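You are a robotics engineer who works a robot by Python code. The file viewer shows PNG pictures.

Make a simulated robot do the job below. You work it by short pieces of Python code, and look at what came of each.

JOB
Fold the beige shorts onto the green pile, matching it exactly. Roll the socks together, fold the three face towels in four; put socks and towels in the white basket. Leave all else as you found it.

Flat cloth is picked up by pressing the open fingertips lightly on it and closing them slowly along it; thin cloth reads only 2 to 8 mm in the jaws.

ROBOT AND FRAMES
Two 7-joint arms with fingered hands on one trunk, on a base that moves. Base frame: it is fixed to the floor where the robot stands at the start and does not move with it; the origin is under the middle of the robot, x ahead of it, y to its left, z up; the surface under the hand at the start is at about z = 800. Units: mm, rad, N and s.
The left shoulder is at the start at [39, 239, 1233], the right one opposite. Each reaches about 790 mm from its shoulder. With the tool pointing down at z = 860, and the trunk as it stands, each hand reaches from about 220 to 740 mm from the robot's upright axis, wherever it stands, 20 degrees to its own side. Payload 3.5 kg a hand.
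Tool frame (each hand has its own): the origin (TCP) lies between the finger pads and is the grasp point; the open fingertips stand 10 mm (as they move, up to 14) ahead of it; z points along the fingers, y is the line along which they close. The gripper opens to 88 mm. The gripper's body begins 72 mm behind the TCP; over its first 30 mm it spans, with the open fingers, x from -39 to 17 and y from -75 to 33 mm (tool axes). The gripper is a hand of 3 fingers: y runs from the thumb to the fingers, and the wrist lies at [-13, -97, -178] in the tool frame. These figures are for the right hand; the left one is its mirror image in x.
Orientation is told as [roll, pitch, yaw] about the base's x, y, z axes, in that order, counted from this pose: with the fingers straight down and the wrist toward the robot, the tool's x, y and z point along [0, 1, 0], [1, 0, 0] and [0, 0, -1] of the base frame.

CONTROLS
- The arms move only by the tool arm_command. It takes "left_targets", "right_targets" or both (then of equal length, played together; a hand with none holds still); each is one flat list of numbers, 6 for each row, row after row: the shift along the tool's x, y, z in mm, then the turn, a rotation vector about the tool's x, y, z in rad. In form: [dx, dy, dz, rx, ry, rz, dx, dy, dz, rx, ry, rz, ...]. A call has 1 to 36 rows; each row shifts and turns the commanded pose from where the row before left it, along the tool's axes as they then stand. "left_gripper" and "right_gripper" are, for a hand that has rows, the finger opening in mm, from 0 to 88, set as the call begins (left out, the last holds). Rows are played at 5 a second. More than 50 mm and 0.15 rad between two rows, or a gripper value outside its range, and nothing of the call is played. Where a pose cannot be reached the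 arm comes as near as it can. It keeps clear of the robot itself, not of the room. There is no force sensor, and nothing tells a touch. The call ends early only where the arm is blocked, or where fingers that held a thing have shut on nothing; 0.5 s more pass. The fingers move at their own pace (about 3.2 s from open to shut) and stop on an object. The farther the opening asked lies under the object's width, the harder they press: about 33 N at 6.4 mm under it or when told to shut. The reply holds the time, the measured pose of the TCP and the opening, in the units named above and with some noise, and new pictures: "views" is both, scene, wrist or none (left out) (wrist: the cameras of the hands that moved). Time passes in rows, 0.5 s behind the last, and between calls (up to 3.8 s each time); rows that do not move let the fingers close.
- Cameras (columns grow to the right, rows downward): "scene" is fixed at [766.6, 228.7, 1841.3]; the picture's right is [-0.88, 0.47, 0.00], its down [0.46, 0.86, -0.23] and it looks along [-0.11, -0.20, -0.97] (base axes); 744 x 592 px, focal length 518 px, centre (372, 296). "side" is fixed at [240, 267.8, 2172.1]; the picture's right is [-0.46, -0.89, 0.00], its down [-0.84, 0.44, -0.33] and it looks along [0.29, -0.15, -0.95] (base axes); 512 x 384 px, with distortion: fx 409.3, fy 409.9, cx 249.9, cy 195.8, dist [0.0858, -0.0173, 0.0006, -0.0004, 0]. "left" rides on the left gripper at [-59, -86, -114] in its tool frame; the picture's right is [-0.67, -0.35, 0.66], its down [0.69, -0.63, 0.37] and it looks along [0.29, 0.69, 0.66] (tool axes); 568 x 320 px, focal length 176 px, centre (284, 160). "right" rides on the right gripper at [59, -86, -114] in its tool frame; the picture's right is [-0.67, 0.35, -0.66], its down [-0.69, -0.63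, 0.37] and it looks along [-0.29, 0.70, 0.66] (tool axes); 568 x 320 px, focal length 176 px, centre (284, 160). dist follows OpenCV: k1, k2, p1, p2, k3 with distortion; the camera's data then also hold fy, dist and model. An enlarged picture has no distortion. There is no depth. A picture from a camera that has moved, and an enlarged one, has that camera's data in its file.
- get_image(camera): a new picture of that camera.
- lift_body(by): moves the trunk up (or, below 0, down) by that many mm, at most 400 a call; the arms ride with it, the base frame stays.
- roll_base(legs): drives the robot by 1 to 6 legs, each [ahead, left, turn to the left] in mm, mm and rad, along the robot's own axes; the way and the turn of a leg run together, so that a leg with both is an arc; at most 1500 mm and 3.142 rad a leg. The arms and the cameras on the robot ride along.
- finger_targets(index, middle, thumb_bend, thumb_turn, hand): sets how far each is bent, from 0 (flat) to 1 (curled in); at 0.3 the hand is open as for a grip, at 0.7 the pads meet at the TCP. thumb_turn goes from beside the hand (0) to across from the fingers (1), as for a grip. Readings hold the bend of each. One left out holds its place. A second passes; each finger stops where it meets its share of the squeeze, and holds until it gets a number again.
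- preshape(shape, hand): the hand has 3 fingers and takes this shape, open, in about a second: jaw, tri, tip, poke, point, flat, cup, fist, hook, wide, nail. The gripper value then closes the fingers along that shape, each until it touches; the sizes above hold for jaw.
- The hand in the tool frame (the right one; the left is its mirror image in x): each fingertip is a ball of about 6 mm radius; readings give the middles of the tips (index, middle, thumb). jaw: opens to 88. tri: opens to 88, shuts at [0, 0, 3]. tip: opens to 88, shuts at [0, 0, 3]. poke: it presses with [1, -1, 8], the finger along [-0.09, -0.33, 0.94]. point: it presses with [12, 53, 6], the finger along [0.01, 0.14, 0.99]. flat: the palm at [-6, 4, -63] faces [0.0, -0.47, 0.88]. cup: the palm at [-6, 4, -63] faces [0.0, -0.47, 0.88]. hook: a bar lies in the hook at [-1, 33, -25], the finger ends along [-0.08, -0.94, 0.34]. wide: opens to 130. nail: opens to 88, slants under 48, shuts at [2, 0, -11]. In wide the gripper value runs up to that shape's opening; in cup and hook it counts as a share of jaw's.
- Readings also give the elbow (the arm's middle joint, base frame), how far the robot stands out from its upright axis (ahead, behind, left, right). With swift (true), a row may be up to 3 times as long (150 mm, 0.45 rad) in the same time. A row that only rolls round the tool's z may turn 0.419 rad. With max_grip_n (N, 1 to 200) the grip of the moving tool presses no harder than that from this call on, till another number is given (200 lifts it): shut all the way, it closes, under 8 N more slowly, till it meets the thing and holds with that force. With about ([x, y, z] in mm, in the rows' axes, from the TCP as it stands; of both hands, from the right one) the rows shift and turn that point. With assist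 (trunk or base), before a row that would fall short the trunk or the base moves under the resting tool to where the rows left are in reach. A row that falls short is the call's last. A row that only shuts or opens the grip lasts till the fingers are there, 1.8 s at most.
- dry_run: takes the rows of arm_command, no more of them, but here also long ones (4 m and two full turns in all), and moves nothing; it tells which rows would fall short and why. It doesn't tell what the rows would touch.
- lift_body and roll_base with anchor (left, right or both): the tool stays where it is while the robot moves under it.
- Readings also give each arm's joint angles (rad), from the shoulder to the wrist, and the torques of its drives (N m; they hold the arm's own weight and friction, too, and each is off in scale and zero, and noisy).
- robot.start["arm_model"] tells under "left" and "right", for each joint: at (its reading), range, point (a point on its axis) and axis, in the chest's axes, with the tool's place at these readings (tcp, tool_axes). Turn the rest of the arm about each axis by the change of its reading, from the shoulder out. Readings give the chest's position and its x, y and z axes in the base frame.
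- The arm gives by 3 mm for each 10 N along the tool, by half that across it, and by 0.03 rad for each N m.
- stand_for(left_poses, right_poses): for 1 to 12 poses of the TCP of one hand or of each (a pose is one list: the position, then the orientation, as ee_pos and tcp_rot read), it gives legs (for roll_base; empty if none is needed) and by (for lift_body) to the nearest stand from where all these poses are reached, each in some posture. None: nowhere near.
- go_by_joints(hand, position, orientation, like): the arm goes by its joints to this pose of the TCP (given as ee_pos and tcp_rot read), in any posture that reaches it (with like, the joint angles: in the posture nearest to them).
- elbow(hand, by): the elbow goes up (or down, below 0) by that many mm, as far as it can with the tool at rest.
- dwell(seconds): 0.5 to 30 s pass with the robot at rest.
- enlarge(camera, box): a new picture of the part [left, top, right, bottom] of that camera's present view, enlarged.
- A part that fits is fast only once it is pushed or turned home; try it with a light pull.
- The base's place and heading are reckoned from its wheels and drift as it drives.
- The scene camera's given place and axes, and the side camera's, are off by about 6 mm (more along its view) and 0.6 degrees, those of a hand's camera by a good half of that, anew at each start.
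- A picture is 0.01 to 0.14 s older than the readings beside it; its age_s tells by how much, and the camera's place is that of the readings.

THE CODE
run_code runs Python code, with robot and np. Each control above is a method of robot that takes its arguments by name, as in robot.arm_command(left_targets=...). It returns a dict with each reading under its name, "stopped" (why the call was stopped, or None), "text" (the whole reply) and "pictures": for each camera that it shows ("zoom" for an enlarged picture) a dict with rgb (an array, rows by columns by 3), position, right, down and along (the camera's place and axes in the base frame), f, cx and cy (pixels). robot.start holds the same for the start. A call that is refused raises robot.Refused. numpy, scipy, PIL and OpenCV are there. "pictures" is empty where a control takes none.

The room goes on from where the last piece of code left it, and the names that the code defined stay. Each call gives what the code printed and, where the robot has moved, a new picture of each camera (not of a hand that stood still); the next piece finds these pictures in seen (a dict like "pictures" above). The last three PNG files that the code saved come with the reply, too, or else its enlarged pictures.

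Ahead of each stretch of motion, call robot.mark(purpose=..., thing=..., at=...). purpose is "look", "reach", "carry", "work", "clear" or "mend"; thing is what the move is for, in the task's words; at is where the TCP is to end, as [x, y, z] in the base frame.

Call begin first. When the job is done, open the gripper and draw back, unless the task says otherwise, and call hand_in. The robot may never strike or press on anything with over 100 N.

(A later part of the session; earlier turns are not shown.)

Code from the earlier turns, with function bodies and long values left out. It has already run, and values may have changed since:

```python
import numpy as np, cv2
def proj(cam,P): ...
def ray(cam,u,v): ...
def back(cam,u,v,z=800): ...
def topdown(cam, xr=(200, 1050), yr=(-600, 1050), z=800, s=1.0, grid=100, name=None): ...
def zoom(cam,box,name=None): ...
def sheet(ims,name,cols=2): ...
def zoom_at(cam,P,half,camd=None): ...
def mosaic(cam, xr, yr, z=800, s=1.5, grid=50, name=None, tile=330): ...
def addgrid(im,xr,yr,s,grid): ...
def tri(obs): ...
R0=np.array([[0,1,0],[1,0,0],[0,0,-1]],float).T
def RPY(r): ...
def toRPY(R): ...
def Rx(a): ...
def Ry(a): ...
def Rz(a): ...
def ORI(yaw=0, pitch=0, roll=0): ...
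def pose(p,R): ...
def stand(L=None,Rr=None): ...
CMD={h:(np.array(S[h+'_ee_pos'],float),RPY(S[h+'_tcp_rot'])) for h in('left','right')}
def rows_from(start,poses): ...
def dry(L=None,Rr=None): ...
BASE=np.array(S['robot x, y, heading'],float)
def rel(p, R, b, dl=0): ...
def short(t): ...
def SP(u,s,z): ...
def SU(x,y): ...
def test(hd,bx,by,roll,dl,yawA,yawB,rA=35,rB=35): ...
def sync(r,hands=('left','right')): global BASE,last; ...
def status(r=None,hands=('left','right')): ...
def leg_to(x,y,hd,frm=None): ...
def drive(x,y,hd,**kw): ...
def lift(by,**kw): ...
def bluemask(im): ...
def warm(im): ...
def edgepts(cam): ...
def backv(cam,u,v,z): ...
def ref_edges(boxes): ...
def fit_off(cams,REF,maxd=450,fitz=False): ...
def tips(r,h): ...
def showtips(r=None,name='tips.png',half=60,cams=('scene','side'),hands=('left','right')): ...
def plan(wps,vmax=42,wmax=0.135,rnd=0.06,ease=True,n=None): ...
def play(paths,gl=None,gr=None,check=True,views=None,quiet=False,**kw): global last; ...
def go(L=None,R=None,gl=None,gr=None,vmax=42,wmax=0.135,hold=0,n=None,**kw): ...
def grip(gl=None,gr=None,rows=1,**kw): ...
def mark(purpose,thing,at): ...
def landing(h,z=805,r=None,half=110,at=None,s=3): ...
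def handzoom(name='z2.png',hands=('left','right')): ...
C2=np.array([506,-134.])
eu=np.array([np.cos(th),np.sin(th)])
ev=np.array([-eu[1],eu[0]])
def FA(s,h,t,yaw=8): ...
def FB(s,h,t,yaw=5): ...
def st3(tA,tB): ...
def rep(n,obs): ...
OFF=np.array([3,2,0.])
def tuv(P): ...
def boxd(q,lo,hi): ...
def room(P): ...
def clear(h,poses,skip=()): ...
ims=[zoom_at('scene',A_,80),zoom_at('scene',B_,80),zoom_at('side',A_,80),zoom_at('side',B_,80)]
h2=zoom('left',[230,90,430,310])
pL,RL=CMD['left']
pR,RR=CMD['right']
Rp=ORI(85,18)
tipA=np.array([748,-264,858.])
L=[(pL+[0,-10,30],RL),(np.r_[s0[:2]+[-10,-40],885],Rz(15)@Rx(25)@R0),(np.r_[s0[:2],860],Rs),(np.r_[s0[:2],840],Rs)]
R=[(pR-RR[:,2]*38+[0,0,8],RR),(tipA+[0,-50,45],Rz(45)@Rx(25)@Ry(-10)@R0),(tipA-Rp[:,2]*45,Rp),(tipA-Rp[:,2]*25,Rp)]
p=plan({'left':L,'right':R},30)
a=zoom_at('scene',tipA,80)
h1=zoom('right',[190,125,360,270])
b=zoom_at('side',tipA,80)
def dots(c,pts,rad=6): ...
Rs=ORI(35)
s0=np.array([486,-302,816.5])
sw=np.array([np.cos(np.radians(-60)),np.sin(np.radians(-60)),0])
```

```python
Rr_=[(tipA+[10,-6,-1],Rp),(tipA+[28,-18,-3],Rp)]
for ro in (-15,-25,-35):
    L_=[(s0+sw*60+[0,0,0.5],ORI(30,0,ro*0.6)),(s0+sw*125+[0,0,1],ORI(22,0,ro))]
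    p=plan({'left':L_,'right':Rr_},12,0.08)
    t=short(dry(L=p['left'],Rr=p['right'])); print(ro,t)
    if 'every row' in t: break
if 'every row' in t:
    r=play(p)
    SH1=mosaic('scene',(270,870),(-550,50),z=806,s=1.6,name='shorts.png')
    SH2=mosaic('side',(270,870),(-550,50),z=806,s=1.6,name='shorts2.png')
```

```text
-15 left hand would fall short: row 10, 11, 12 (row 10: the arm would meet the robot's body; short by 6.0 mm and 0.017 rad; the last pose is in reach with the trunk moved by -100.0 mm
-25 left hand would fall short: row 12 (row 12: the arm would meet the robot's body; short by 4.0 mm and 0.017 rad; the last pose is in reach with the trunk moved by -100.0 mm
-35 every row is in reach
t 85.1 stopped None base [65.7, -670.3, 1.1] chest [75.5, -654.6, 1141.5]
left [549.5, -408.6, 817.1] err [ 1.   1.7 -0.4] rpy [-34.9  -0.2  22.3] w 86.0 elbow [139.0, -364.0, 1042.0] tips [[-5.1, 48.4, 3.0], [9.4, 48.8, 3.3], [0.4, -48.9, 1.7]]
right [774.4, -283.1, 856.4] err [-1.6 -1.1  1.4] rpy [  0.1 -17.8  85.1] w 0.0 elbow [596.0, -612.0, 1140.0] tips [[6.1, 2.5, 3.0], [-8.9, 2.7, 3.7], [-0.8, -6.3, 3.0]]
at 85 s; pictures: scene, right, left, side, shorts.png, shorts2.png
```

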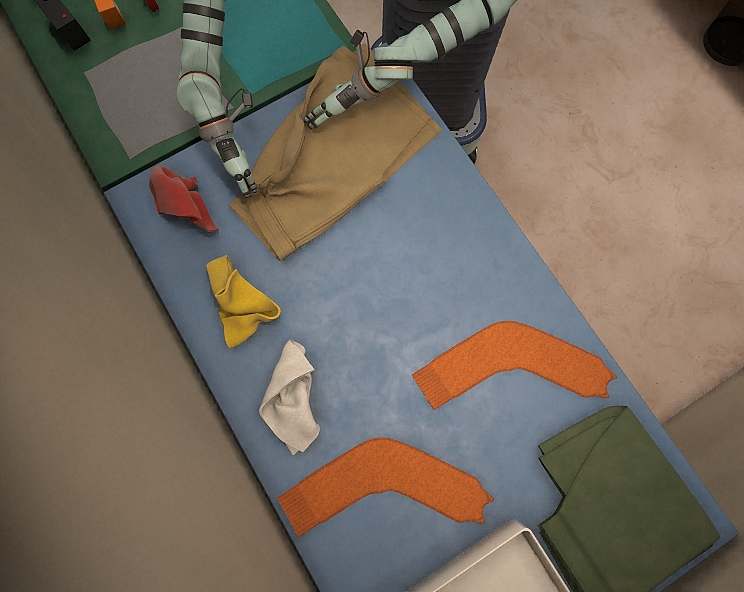

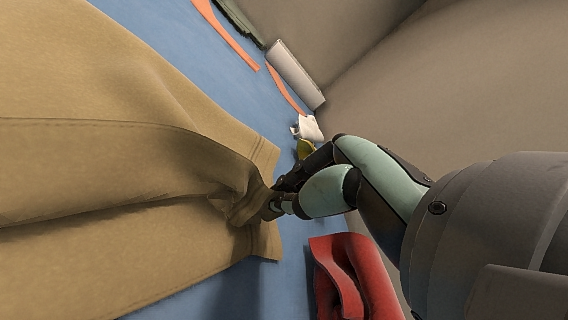

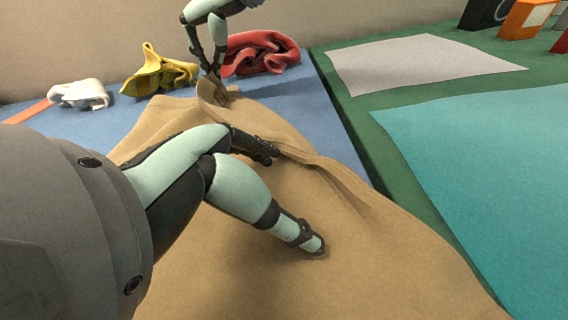

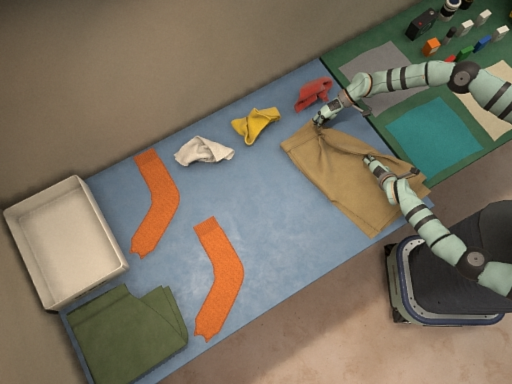

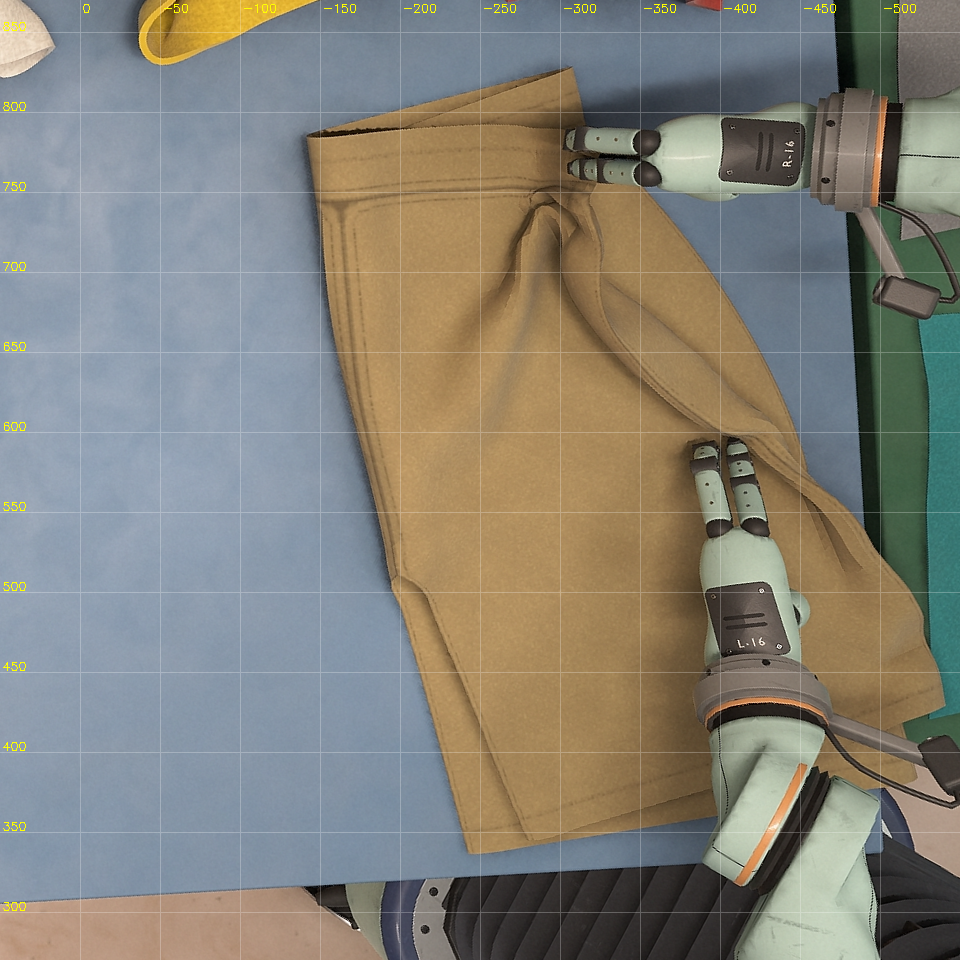

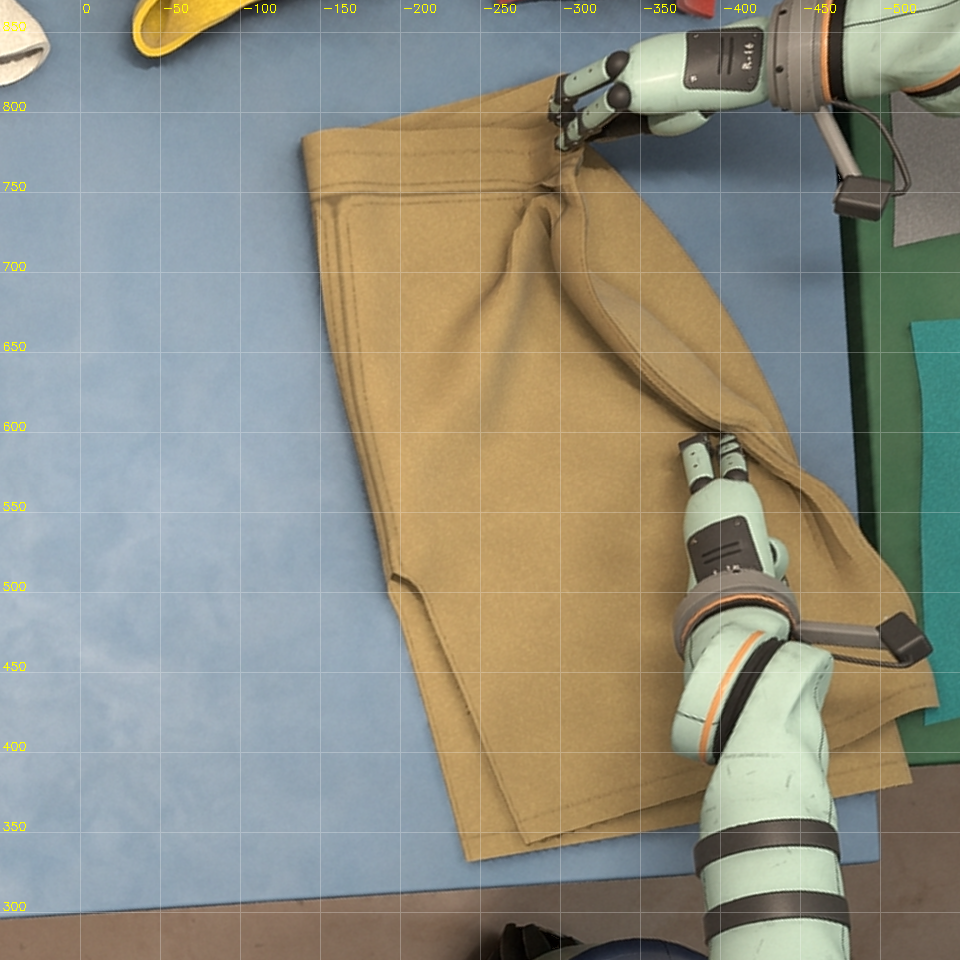

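```python
pL,RL=CMD['left']
tgt=np.array([832,-326,832.])
mark('work','beige shorts',tgt)
L_=[(pL+[0,0,-1.5],RL),(pL+[0,0,-1.5],RL)]
Rr_=[(np.array([800,-305,852.]),ORI(88,26)),(tgt,ORI(96,36))]
p=plan({'left':L_,'right':Rr_},9,0.08); print(clear('right',p['right']))
r=play(p)
SH1=mosaic('scene',(270,870),(-600,0),z=806,s=1.6,name='shorts.png')
h1=zoom('right',[0,60,400,320]); h2=zoom('left',[120,10,450,220]); sheet([h1['rgb'],h2['rgb']],'z1.png')
```

```text
(32, 10, 'cam', 'table2')
Traceback (most recent call last):
  File "code42", line 8, in <module>
    r=play(p)
  File "code16", line 30, in play
    if 'every row is in reach' not in t: raise RuntimeError(t)
                                         ^^^^^^^^^^^^^^^^^^^^^
RuntimeError: right hand would fall short: row 7, 8, 9, 10 (row 7: the arm is stretched; short by 4.0 mm and 0.017 rad; the last pose is in reach with the trunk moved by -150.0 mm; with assist the robot looks for a place from which the rows are in reach)
left fingertips at the last pose, as now bent (base frame): [[596.0, -397.0, 816.0], [591.0, -386.0, 808.0], [503.0, -429.0, 814.0]]
right fingertips at the last pose, as now bent (base frame): [[824.0, -325.0, 832.0], [839.0, -322.0, 832.0], [832.0, -331.0, 827.0]]
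at 85 s; pictures: scene, side
```

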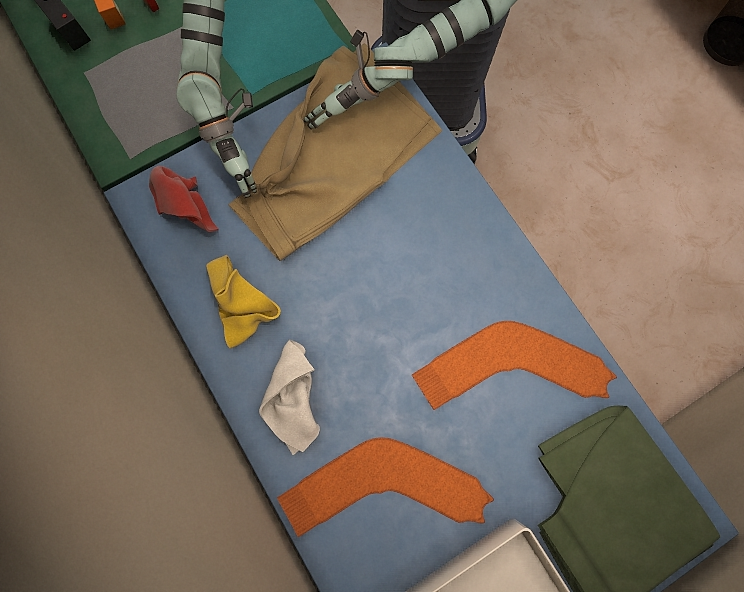

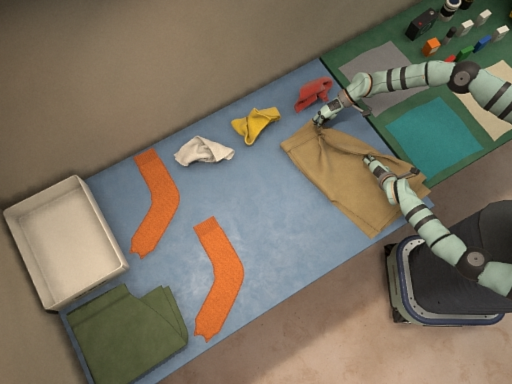

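```python
L_=[(pL,RL),(pL,RL)]
for yw,ro in ((80,0),(76,-10),(70,-15)):
    Rr_=[(np.array([800,-305,852.]),ORI((85+yw)/2,26,ro/2)),(tgt,ORI(yw,36,ro))]
    p=plan({'left':L_,'right':Rr_},9,0.08); t=short(dry(L=p['left'],Rr=p['right'])); print(yw,t,clear('right',p['right']))
    if 'every row' in t: break
r=play(p)
SH1=mosaic('scene',(270,870),(-600,0),z=806,s=1.6,name='shorts.png')
h1=zoom('right',[0,60,400,320]); h2=zoom('left',[120,10,450,220]); sheet([h1['rgb'],h2['rgb']],'z1.png')
```

```text
80 every row is in reach (38, 10, 'cam', 'table2')
t 88.4 stopped None base [65.7, -670.3, 1.1] chest [75.7, -655.2, 1141.5]
left [549.4, -408.8, 817.1] err [ 0.9  1.5 -0.4] rpy [-34.9  -0.2  22.2] w 86.0 elbow [139.0, -364.0, 1042.0] tips [[-5.1, 48.4, 3.0], [9.4, 48.8, 3.3], [0.4, -48.9, 1.7]]
right [830.6, -327.9, 833.4] err [-1.4 -1.9  1.4] rpy [  0.  -36.1  79.8] w 0.0 elbow [593.0, -645.0, 1062.0] tips [[6.1, 2.5, 3.0], [-8.9, 2.7, 3.7], [-2.1, -5.8, 2.7]]
at 89 s; pictures: scene, right, side, shorts.png, z1.png
```

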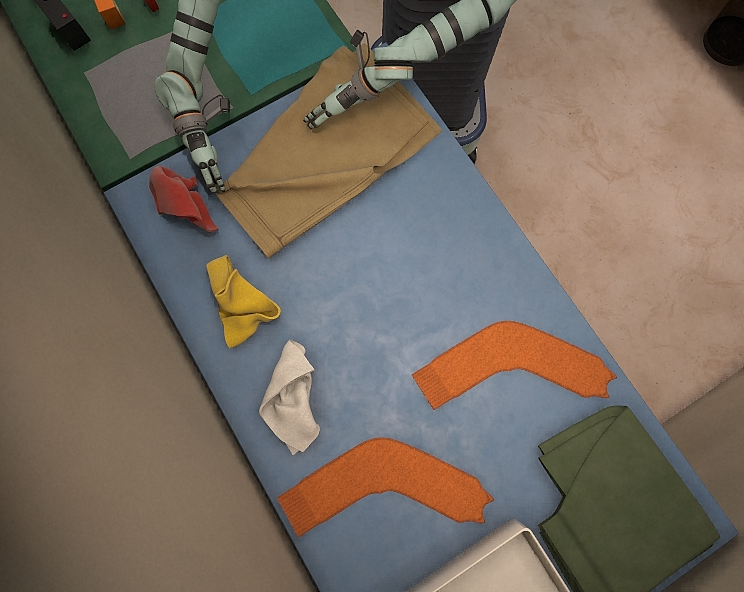

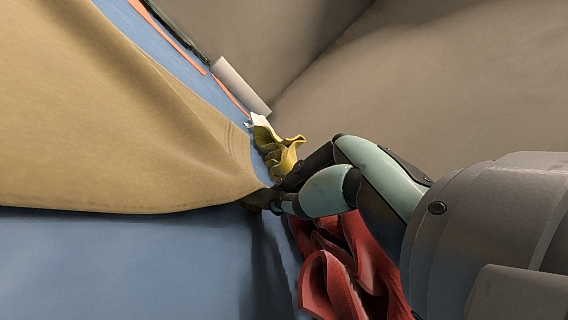

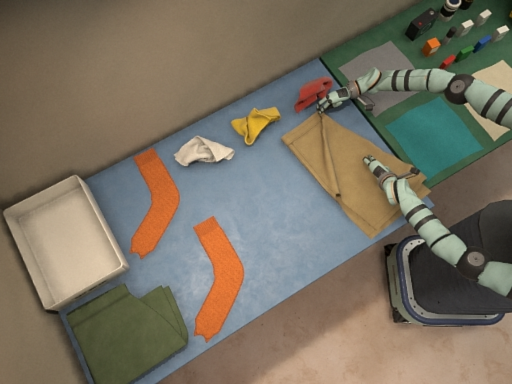

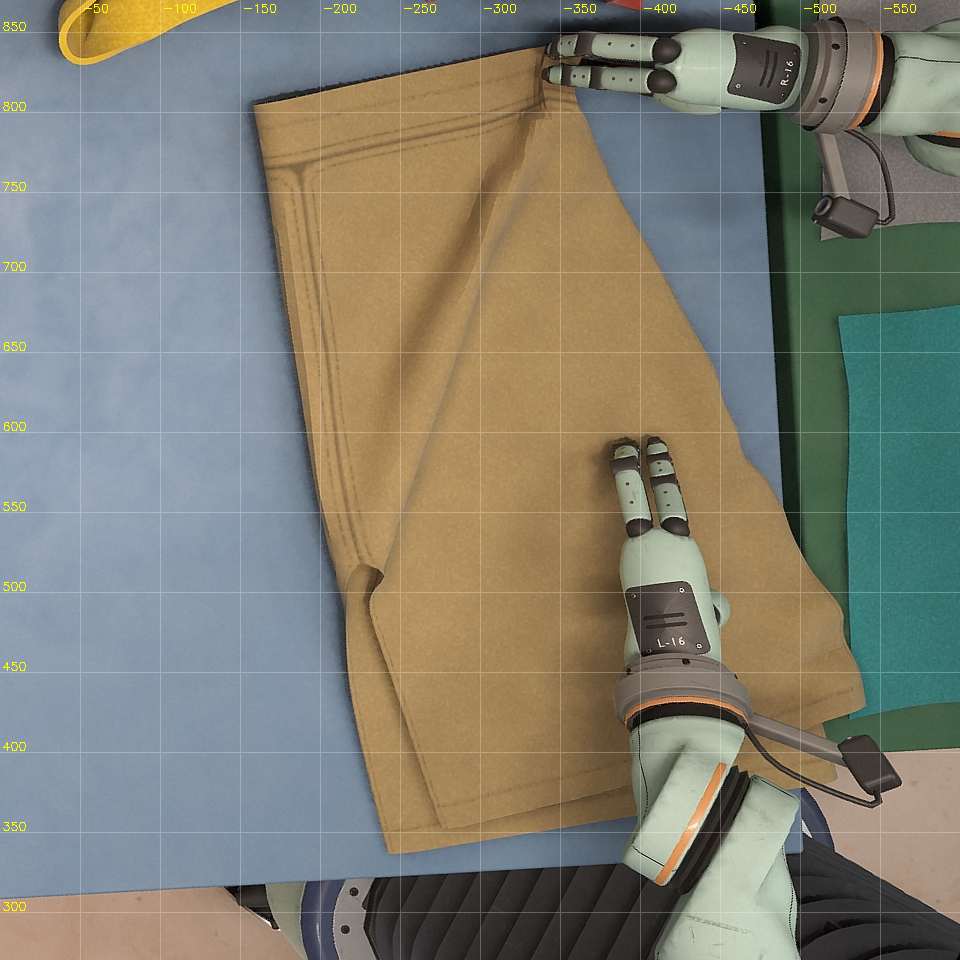

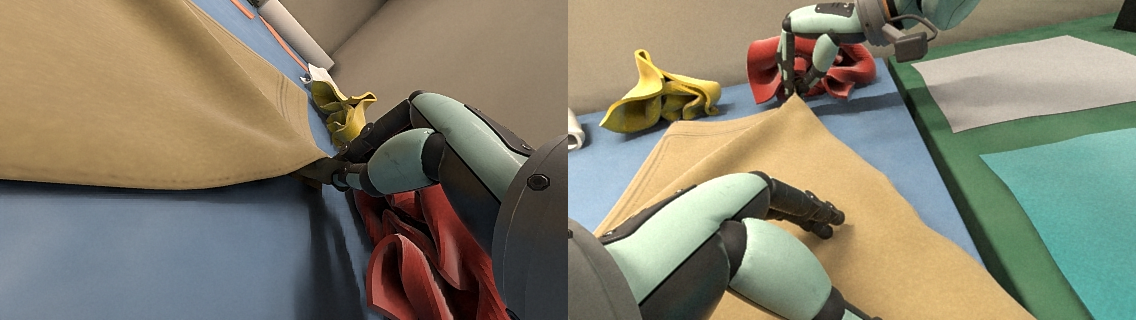

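```python
def frame(c,deg):
    global C2,eu,ev,THS
    C2=np.array(c,float); THS=deg; t=np.radians(deg); eu=np.array([np.cos(t),np.sin(t)]); ev=np.array([-eu[1],eu[0]])
frame((497,-112),3)
def GA(s,h,yaw=70,pit=36,u=282): return (SP(u,s,812+h)+OFF,ORI(yaw,pit))
def GB(s,h,roll=0,u=-175,yaw=5): return (SP(u,s,812+h)+OFF,ORI(yaw,0,roll))
A6=[GA(-235,20),GA(-130,100,65,30),GA(-30,175,60,30),GA(10,175,60,30),GA(-100,95,65,30),GA(-186,12)]
for b in [(80,-640,63),(90,-610,63),(60,-620,55),(60,-660,63),(90,-650,70)]:
  for r0_ in (0,-20):
    B6=[GB(-345,0,r0_,-150),GB(-200,160,r0_),GB(-50,285,0),GB(-10,285,0),GB(-160,150,r0_),GB(-305,10,r0_)]
    print(b,r0_,short(dry(L=[rel(p,R,b) for p,R in B6],Rr=[rel(p,R,b) for p,R in A6]))[:230])
```

```text
(80, -640, 63) 0 every row is in reach
(80, -640, 63) -20 every row is in reach
(90, -610, 63) 0 every row is in reach
(90, -610, 63) -20 every row is in reach
(60, -620, 55) 0 right hand would fall short: row 4, 5 (row 4: the arm is stretched; short by 24.0 mm and 0.0 rad; another posture of the arm reaches the last pose
(60, -620, 55) -20 right hand would fall short: row 4, 5 (row 4: the arm is stretched; short by 24.0 mm and 0.0 rad; another posture of the arm reaches the last pose
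(60, -660, 63) 0 right hand would fall short: row 4, 5 (row 4: the arm is stretched; short by 24.0 mm and 0.0 rad; another posture of the arm reaches the last pose
(60, -660, 63) -20 right hand would fall short: row 4, 5 (row 4: the arm is stretched; short by 24.0 mm and 0.0 rad; another posture of the arm reaches the last pose
(90, -650, 70) 0 every row is in reach
(90, -650, 70) -20 every row is in reach
at 89 s; pictures: scene, side
```

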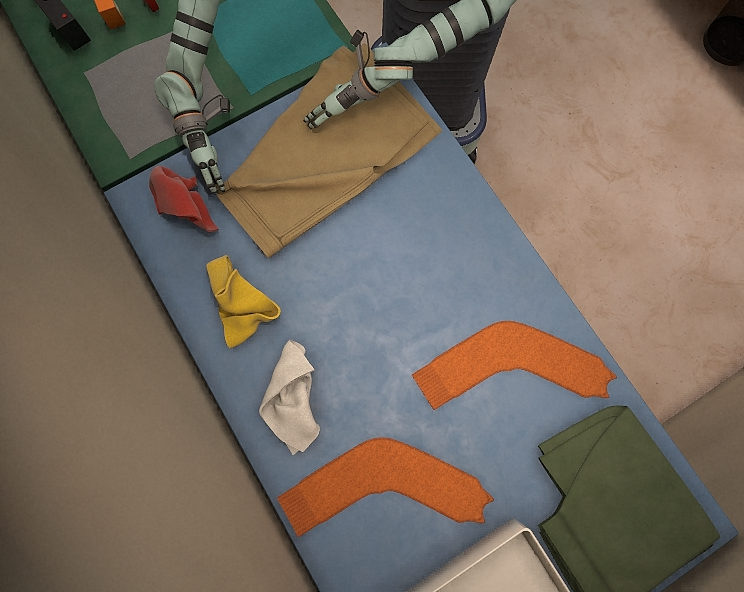

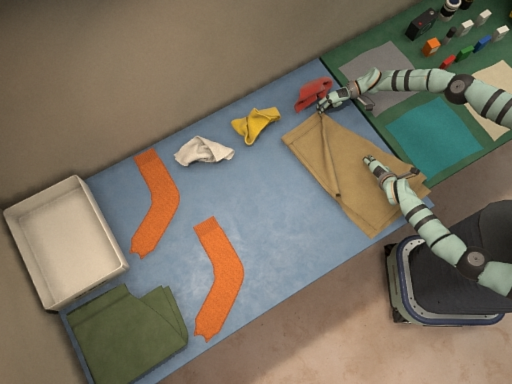

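```python
frame((508,-115),3.5)
A6=[GA(-235,20),GA(-130,100,62,34),GA(-30,175,58,38),GA(10,175,58,38),GA(-100,95,65,34),GA(-186,12)]
B6=[GB(-345,0,0,-150),GB(-200,160,0),GB(-50,285,0),GB(-10,285,0),GB(-160,150,0),GB(-305,10,0)]
bN=(76,-612,63)
print(short(dry(L=[rel(p,R,bN) for p,R in B6],Rr=[rel(p,R,bN) for p,R in A6]))[:230])
c0=np.array([516,-178,0.])+OFF; c1=np.array([508,-115,0.])+OFF; M=Rz(3.5-9.4)
bd=np.array([bN[0]-BASE[0],bN[1]-BASE[1],0])
def XF(p,R): return (M@(np.array(p)-c0)+c1-bd, M@R)
pL,RL=CMD['left']; pR,RR=CMD['right']
q0=np.array([505,-262,815.]); Rq=ORI(14)
pR1=pR+[-8,6,-2]
mark('reach','beige shorts',q0)
r=go(L=[(pL+[0,0,22],RL),(q0+[5,-25,30],Rq),(q0+[0,0,12],Rq),(q0,Rq)],R=[(pR,RR),(pR1,RR),(pR1,RR),(pR1,RR)],vmax=[20,38,20,8])
mark('work','beige shorts',XF(q0,Rq)[0]+bd)
r=go(L=[XF(q0,Rq)],R=[(XF(pR1,RR)[0],RR)],vmax=12,quiet=True)
r=drive(*bN)
SH1=mosaic('scene',(270,870),(-600,0),z=806,s=1.6,name='shorts.png')
```

```text
every row is in reach
t 91.8 stopped None base [65.7, -670.3, 1.1] chest [75.9, -654.6, 1140.9]
left [503.9, -261.9, 814.4] err [-1.1  0.1 -0.6] rpy [ 0.1 -0.1 14. ] w 86.4 elbow [135.0, -331.0, 1082.0] tips [[-4.8, 49.0, 1.5], [10.4, 49.2, 3.3], [0.4, -48.9, 1.7]]
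right [822.4, -321.7, 831.8] err [-1.6 -1.7  1.8] rpy [  0.  -36.   79.8] w 0.0 elbow [595.0, -650.0, 1066.0] tips [[6.1, 2.5, 3.0], [-8.9, 2.7, 3.7], [-2.1, -5.8, 2.7]]
t 95.9 stopped None base [76.4, -611.5, 1.105] chest [86.3, -594.8, 1140.6]
left [487.7, -195.3, 814.7] err [0. 0. 0.] rpy [ 0.  -0.2  8.1] w 85.7 elbow [116.0, -233.0, 1087.0] tips [[-4.8, 49.0, 1.5], [9.0, 49.3, 3.2], [0.4, -48.9, 1.7]]
right [798.2, -288.0, 831.8] err [0. 0. 0.] rpy [  0.  -36.   79.7] w 0.0 elbow [618.0, -646.0, 1090.0] tips [[5.2, 0.4, 2.1], [-8.9, 2.7, 3.7], [-2.1, -5.8, 2.7]]
at 96 s; pictures: scene, right, left, side, shorts.png
```

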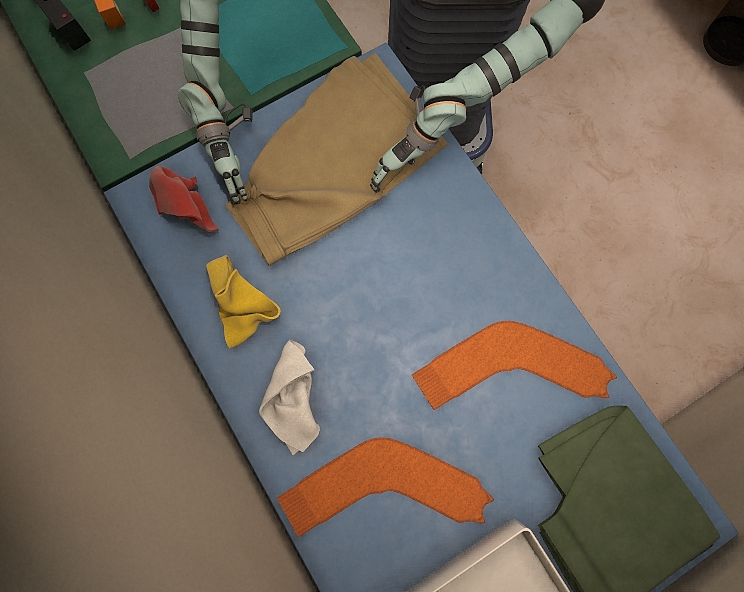

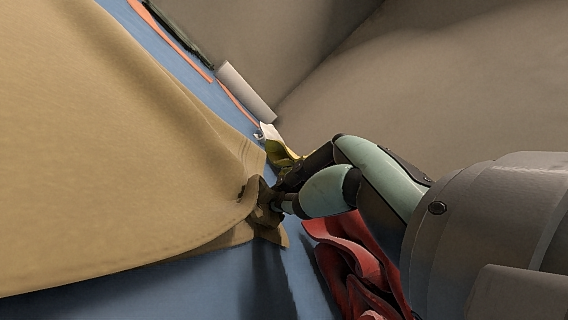

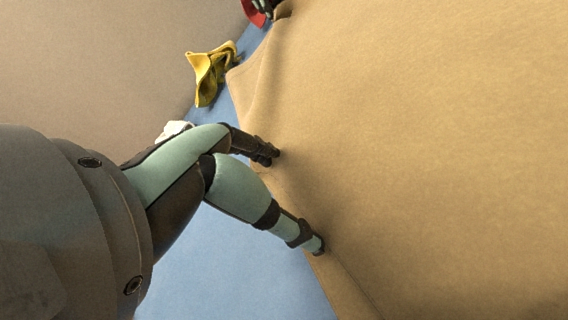

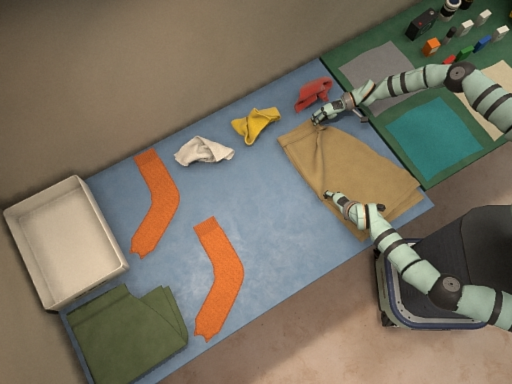

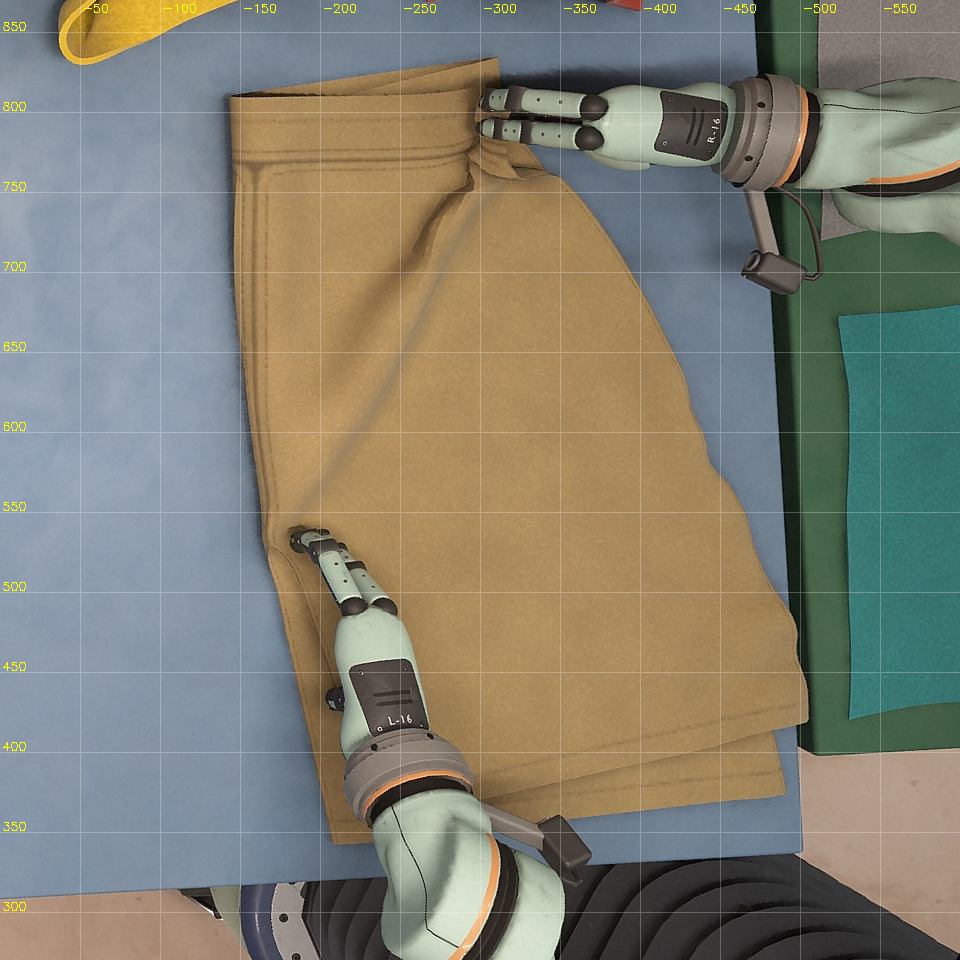

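```python
c0=np.array([525,-150,0.])+OFF; c1=np.array([510,-113,0.])+OFF; M=Rz(-3); bd=np.zeros(3)
pL,RL=CMD['left']; pR,RR=CMD['right']
pL=np.array([pL[0],pL[1],811.5])
mark('work','beige shorts',XF(pL,RL)[0])
r=go(L=[(pL,RL),XF(pL,RL)],R=[(pR,RR),(XF(pR,RR)[0]+[4,-4,0],RR)],vmax=[2,8])
SH1=mosaic('scene',(270,870),(-600,0),z=806,s=1.6,name='shorts.png')
a=zoom_at('scene',[420,-460,810],110); b=zoom_at('side',[420,-460,810],110); sheet([a['rgb'],b['rgb']],'z1.png')
```

```text
t 98.3 stopped None base [76.4, -611.7, 1.105] chest [86.1, -595.8, 1140.6]
left [469.8, -156.8, 812.1] err [-0.5 -0.7  0.6] rpy [ 0.2 -0.4  5.1] w 86.4 elbow [101.0, -222.0, 1075.0] tips [[-4.8, 49.0, 1.5], [9.9, 50.3, 3.0], [0.4, -48.9, 1.7]]
right [779.7, -269.2, 831.6] err [ 0.2 -0.3 -0.2] rpy [  0.  -36.   79.7] w 0.0 elbow [617.0, -643.0, 1087.0] tips [[5.2, 0.4, 2.1], [-8.9, 2.7, 3.7], [-2.1, -5.8, 2.7]]
at 98 s; pictures: scene, right, left, side, shorts.png, z1.png
```

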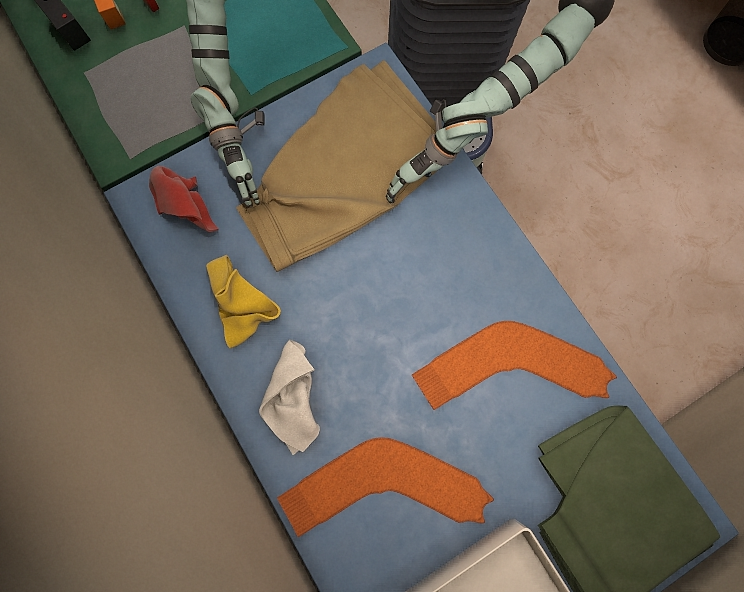

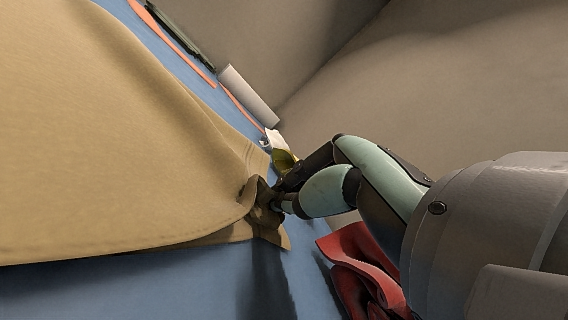

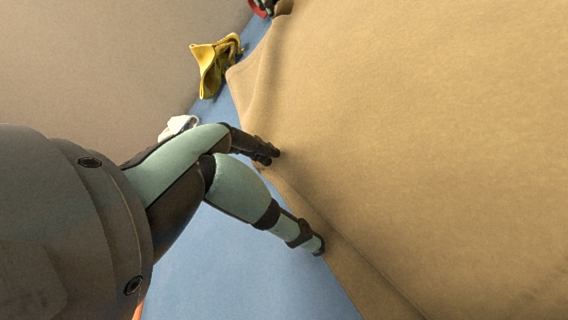

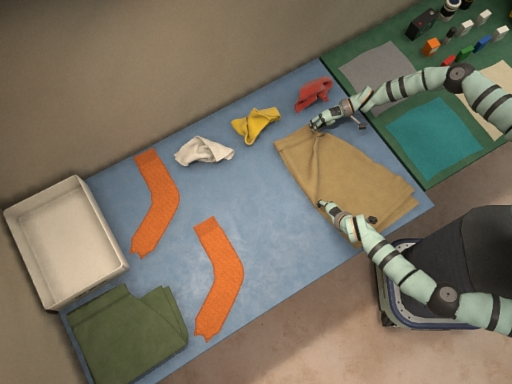

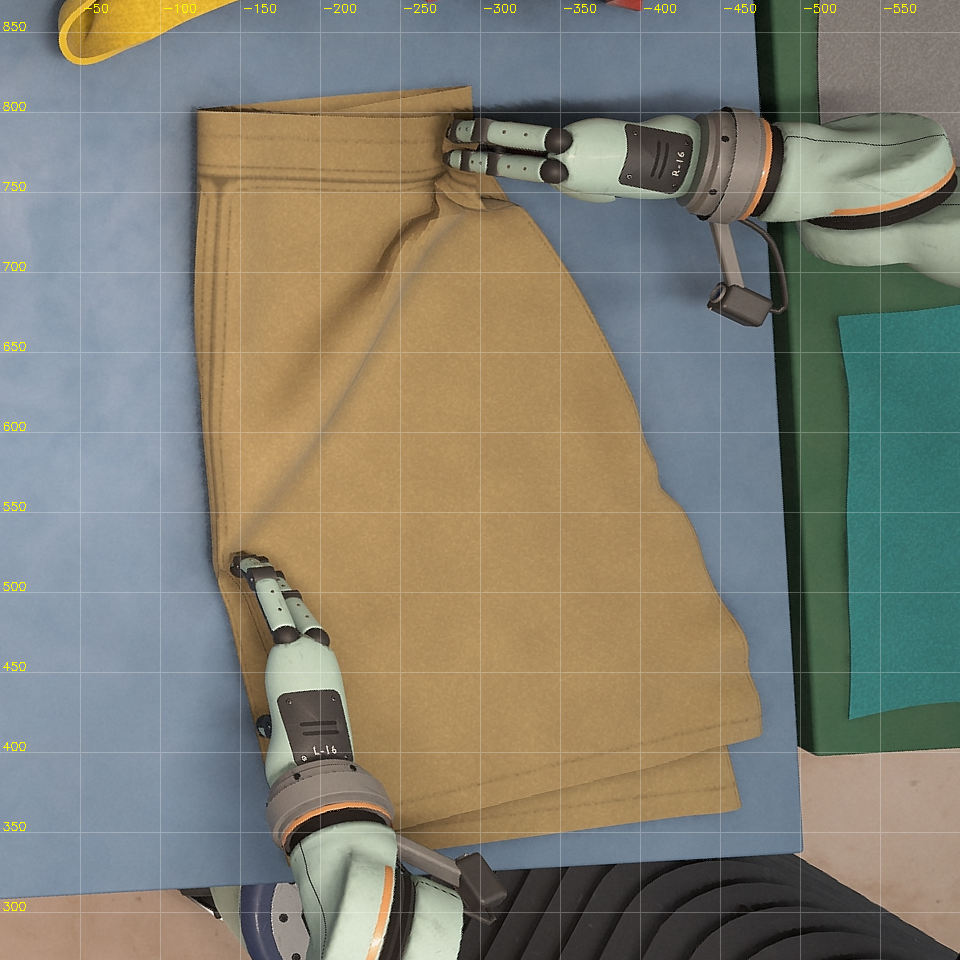

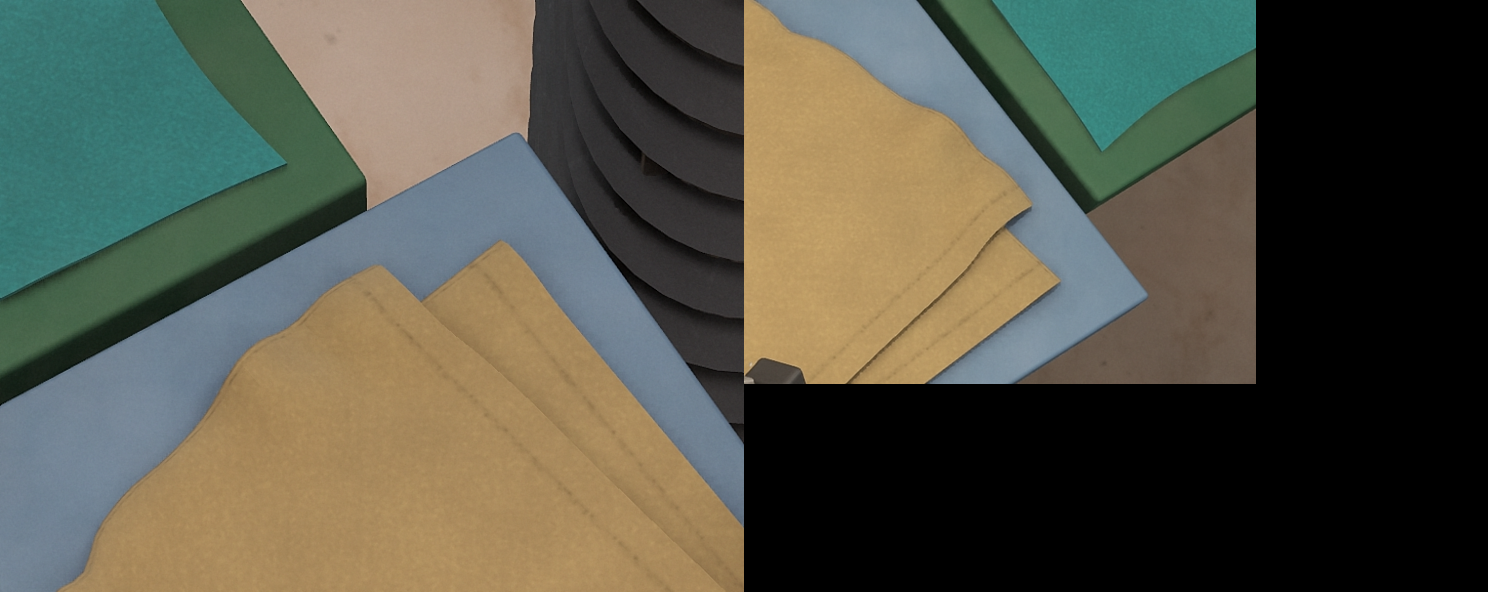

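```python
rep('top hem corner',[(a,(381,265)),(b,(287,207))]); rep('bottom corner',[(a,(505,241)),(b,(316,282))])
pL,RL=CMD['left']
for yw in (10,-5,-20,-35):
  for pit in (15,25,35):
    Rg=ORI(yw,pit); g=np.array([412,-462,822.])
    print(yw,pit,short(dry(L=[(pL+[0,0,40],RL),(g-Rg[:,2]*30+[-25,0,0],Rg),(g+[-25,0,0],Rg),(g,Rg)]))[:110],clear('left',[(g,Rg)]))
```

```text
top hem corner [ 408.8 -475.2  802.4] [1.9, 1.9] (np.float64(-121.0), np.float64(-353.5))
bottom corner [ 363.3 -462.8  802.7] [1.4, 1.4] (np.float64(-165.7), np.float64(-338.3))
10 15 every row is in reach (64, 0, 'palm', 'table2')
10 25 every row is in reach (61, 0, 'palm', 'table')
10 35 every row is in reach (50, 0, 'palm', 'table')
-5 15 every row is in reach (64, 0, 'knuckle', 'table2')
-5 25 every row is in reach (61, 0, 'palm', 'table')
-5 35 every row is in reach (50, 0, 'palm', 'table')
-20 15 every row is in reach (62, 0, 'knuckle', 'table2')
-20 25 every row is in reach (61, 0, 'palm', 'table')
-20 35 every row is in reach (50, 0, 'palm', 'table')
-35 15 every row is in reach (60, 0, 'knuckle', 'table2')
-35 25 every row is in reach (61, 0, 'palm', 'table')
-35 35 every row is in reach (49, 0, 'ring', 'table')
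at 98 s; pictures: scene, side
```

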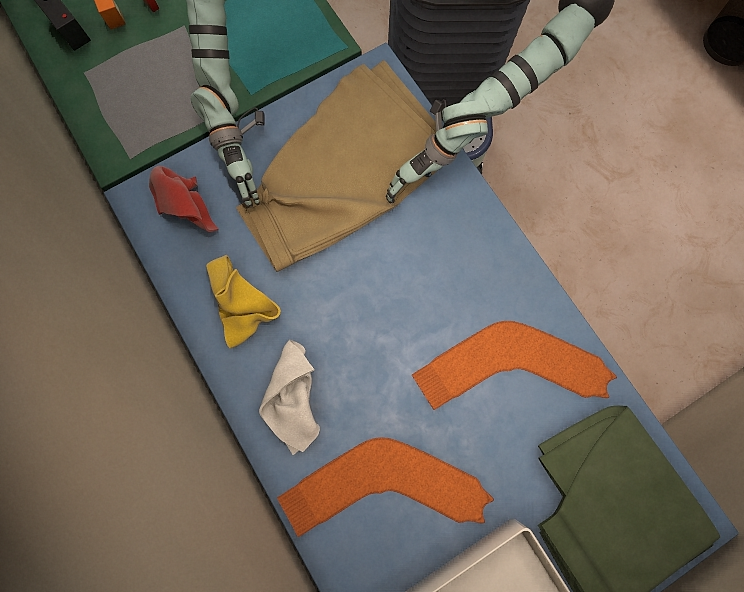

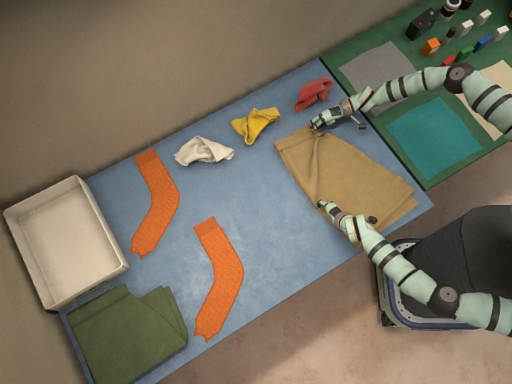

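```python
Rg=ORI(10,35); g0=np.array([402,-461,826.])
mark('reach','beige shorts',g0+[20,3,-4])
p=plan({'left':[(pL+[0,-5,30],RL),(g0+[-5,60,40],ORI(10,25)),(g0+[0,0,18],Rg),(g0,Rg)]},[25,42,30,12])
print(clear('left',p['left']))
r=play(p,gl=32)
print(tips(r,'left').round(1))
h2=zoom('left',[220,120,400,280]); a=zoom_at('scene',[410,-465,810],60); b=zoom_at('side',[410,-465,810],60)
sheet([dots(h2,tips(r,'left')),dots(a,tips(r,'left')-OFF),b['rgb']],'z1.png')
```

```text
(54, 12, 'palm', 'table')
t 101.9 stopped None base [76.4, -611.7, 1.105] chest [85.8, -595.9, 1140.3]
left [401.7, -460.7, 825.7] err [-0.3  0.3 -0.3] rpy [  0. -35.  10.] w 31.6 elbow [38.0, -259.0, 945.0] tips [[-4.8, 22.3, 3.0], [8.6, 22.4, 3.4], [0.0, -22.6, 2.5]]
[[ 422.2 -462.   836. ]
 [ 420.2 -448.7  835.8]
 [ 384.9 -463.7  810.7]]
at 102 s; pictures: scene, left, side, z1.png
```

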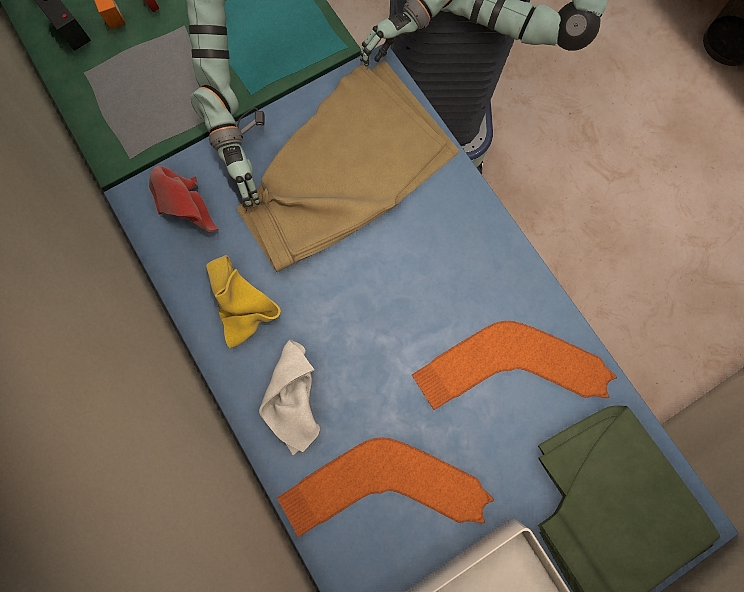

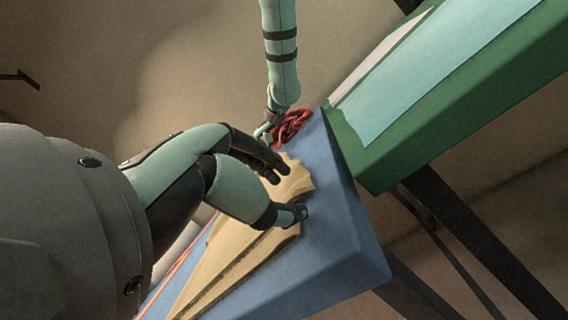

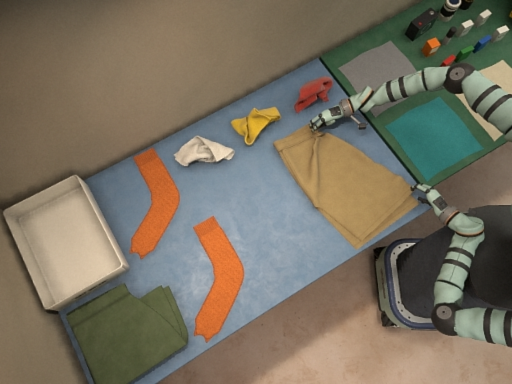

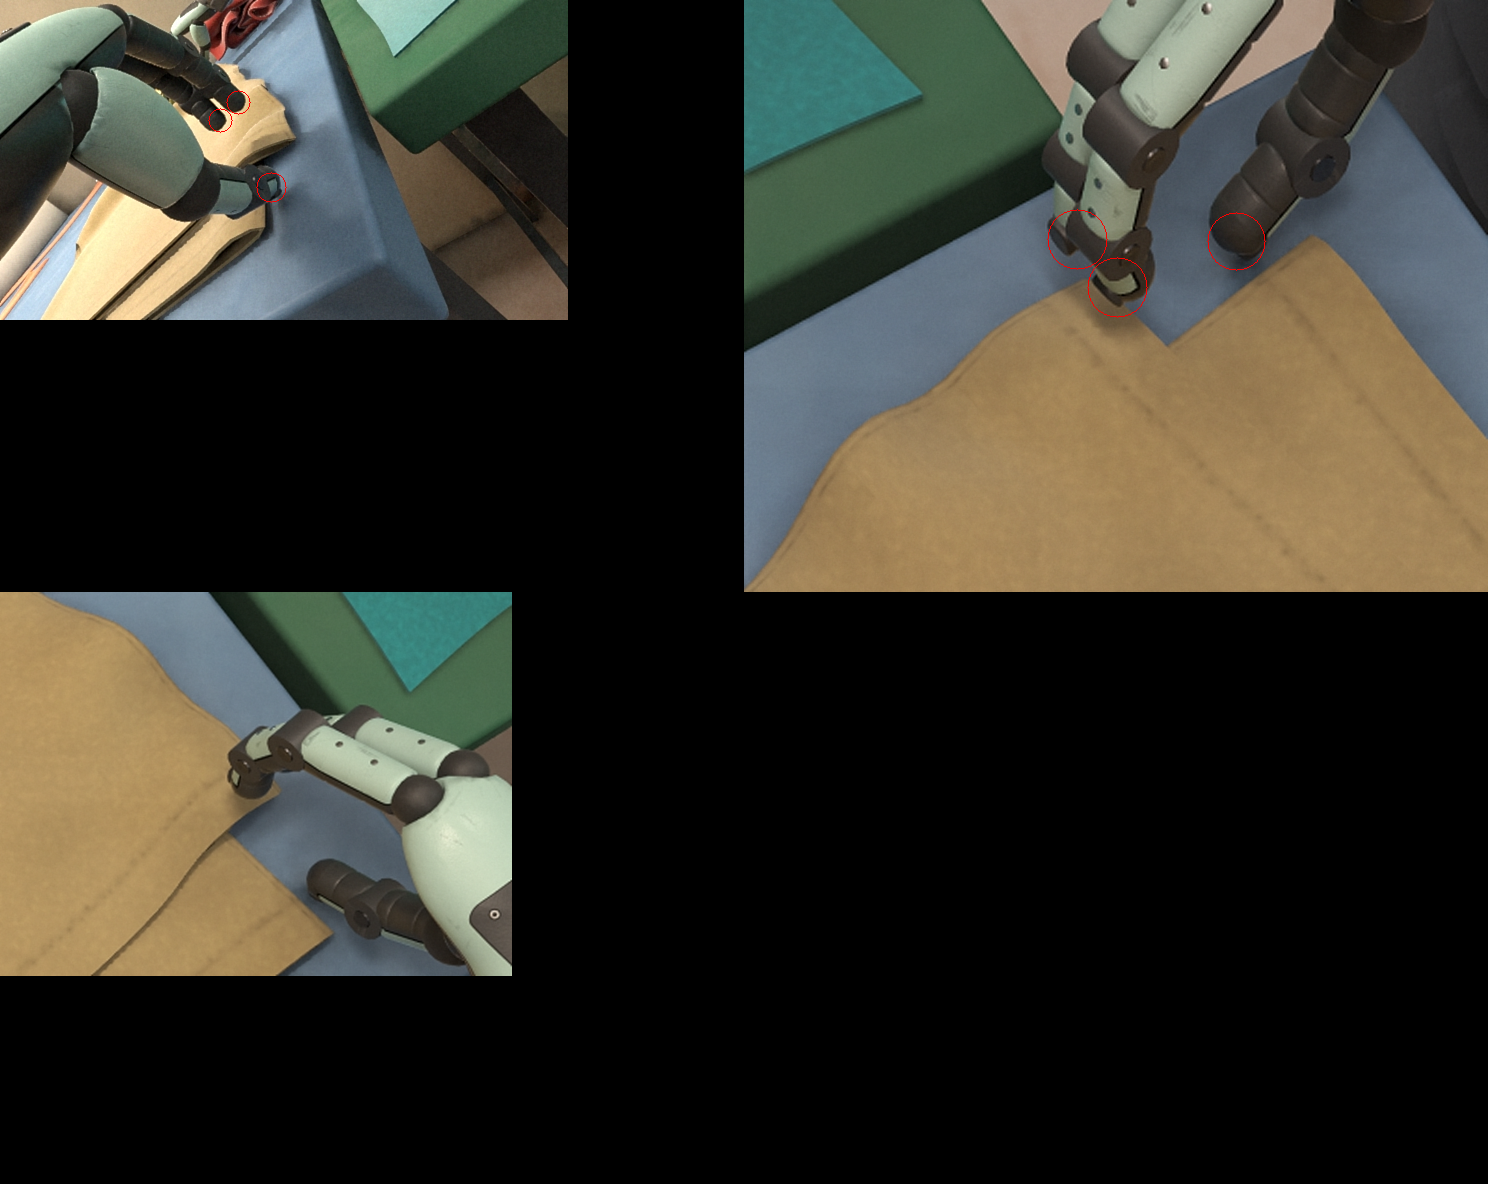

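```python
Rg=ORI(10,5); g1=np.array([424,-461,809.5])
r=go(L=[(np.array([420,-461,819.]),ORI(10,12)),(g1,Rg)],vmax=[10,5],quiet=True)
print(tips(r,'left').round(1),r['left_grip_width'])
N=9; dv=-14*np.array([np.cos(np.radians(10)),np.sin(np.radians(10)),0])
r=play({'left':[(g1+dv*min(1,(k+1)/6),Rg) for k in range(N)]},gl=0)
h2=zoom('left',[220,120,400,280]); a=zoom_at('scene',[410,-465,810],80); b=zoom_at('side',[410,-465,810],80)
sheet([h2['rgb'],a['rgb'],b['rgb']],'z1.png')
```

```text
[[ 446.4 -462.   810.5]
 [ 444.2 -448.8  810.2]
 [ 401.4 -465.1  807.4]] 32.0
t 106.1 stopped None base [76.4, -611.6, 1.105] chest [85.8, -596.5, 1140.6]
left [410.6, -463.5, 811.7] err [ 0.4 -0.1  2.2] rpy [ 0.2 -5.1 10. ] w 0.0 elbow [107.0, -258.0, 1019.0] tips [[-5.2, -6.1, 0.0], [9.3, 6.5, 3.7], [2.9, 1.3, 1.8]]
at 106 s; pictures: scene, left, side, z1.png
```

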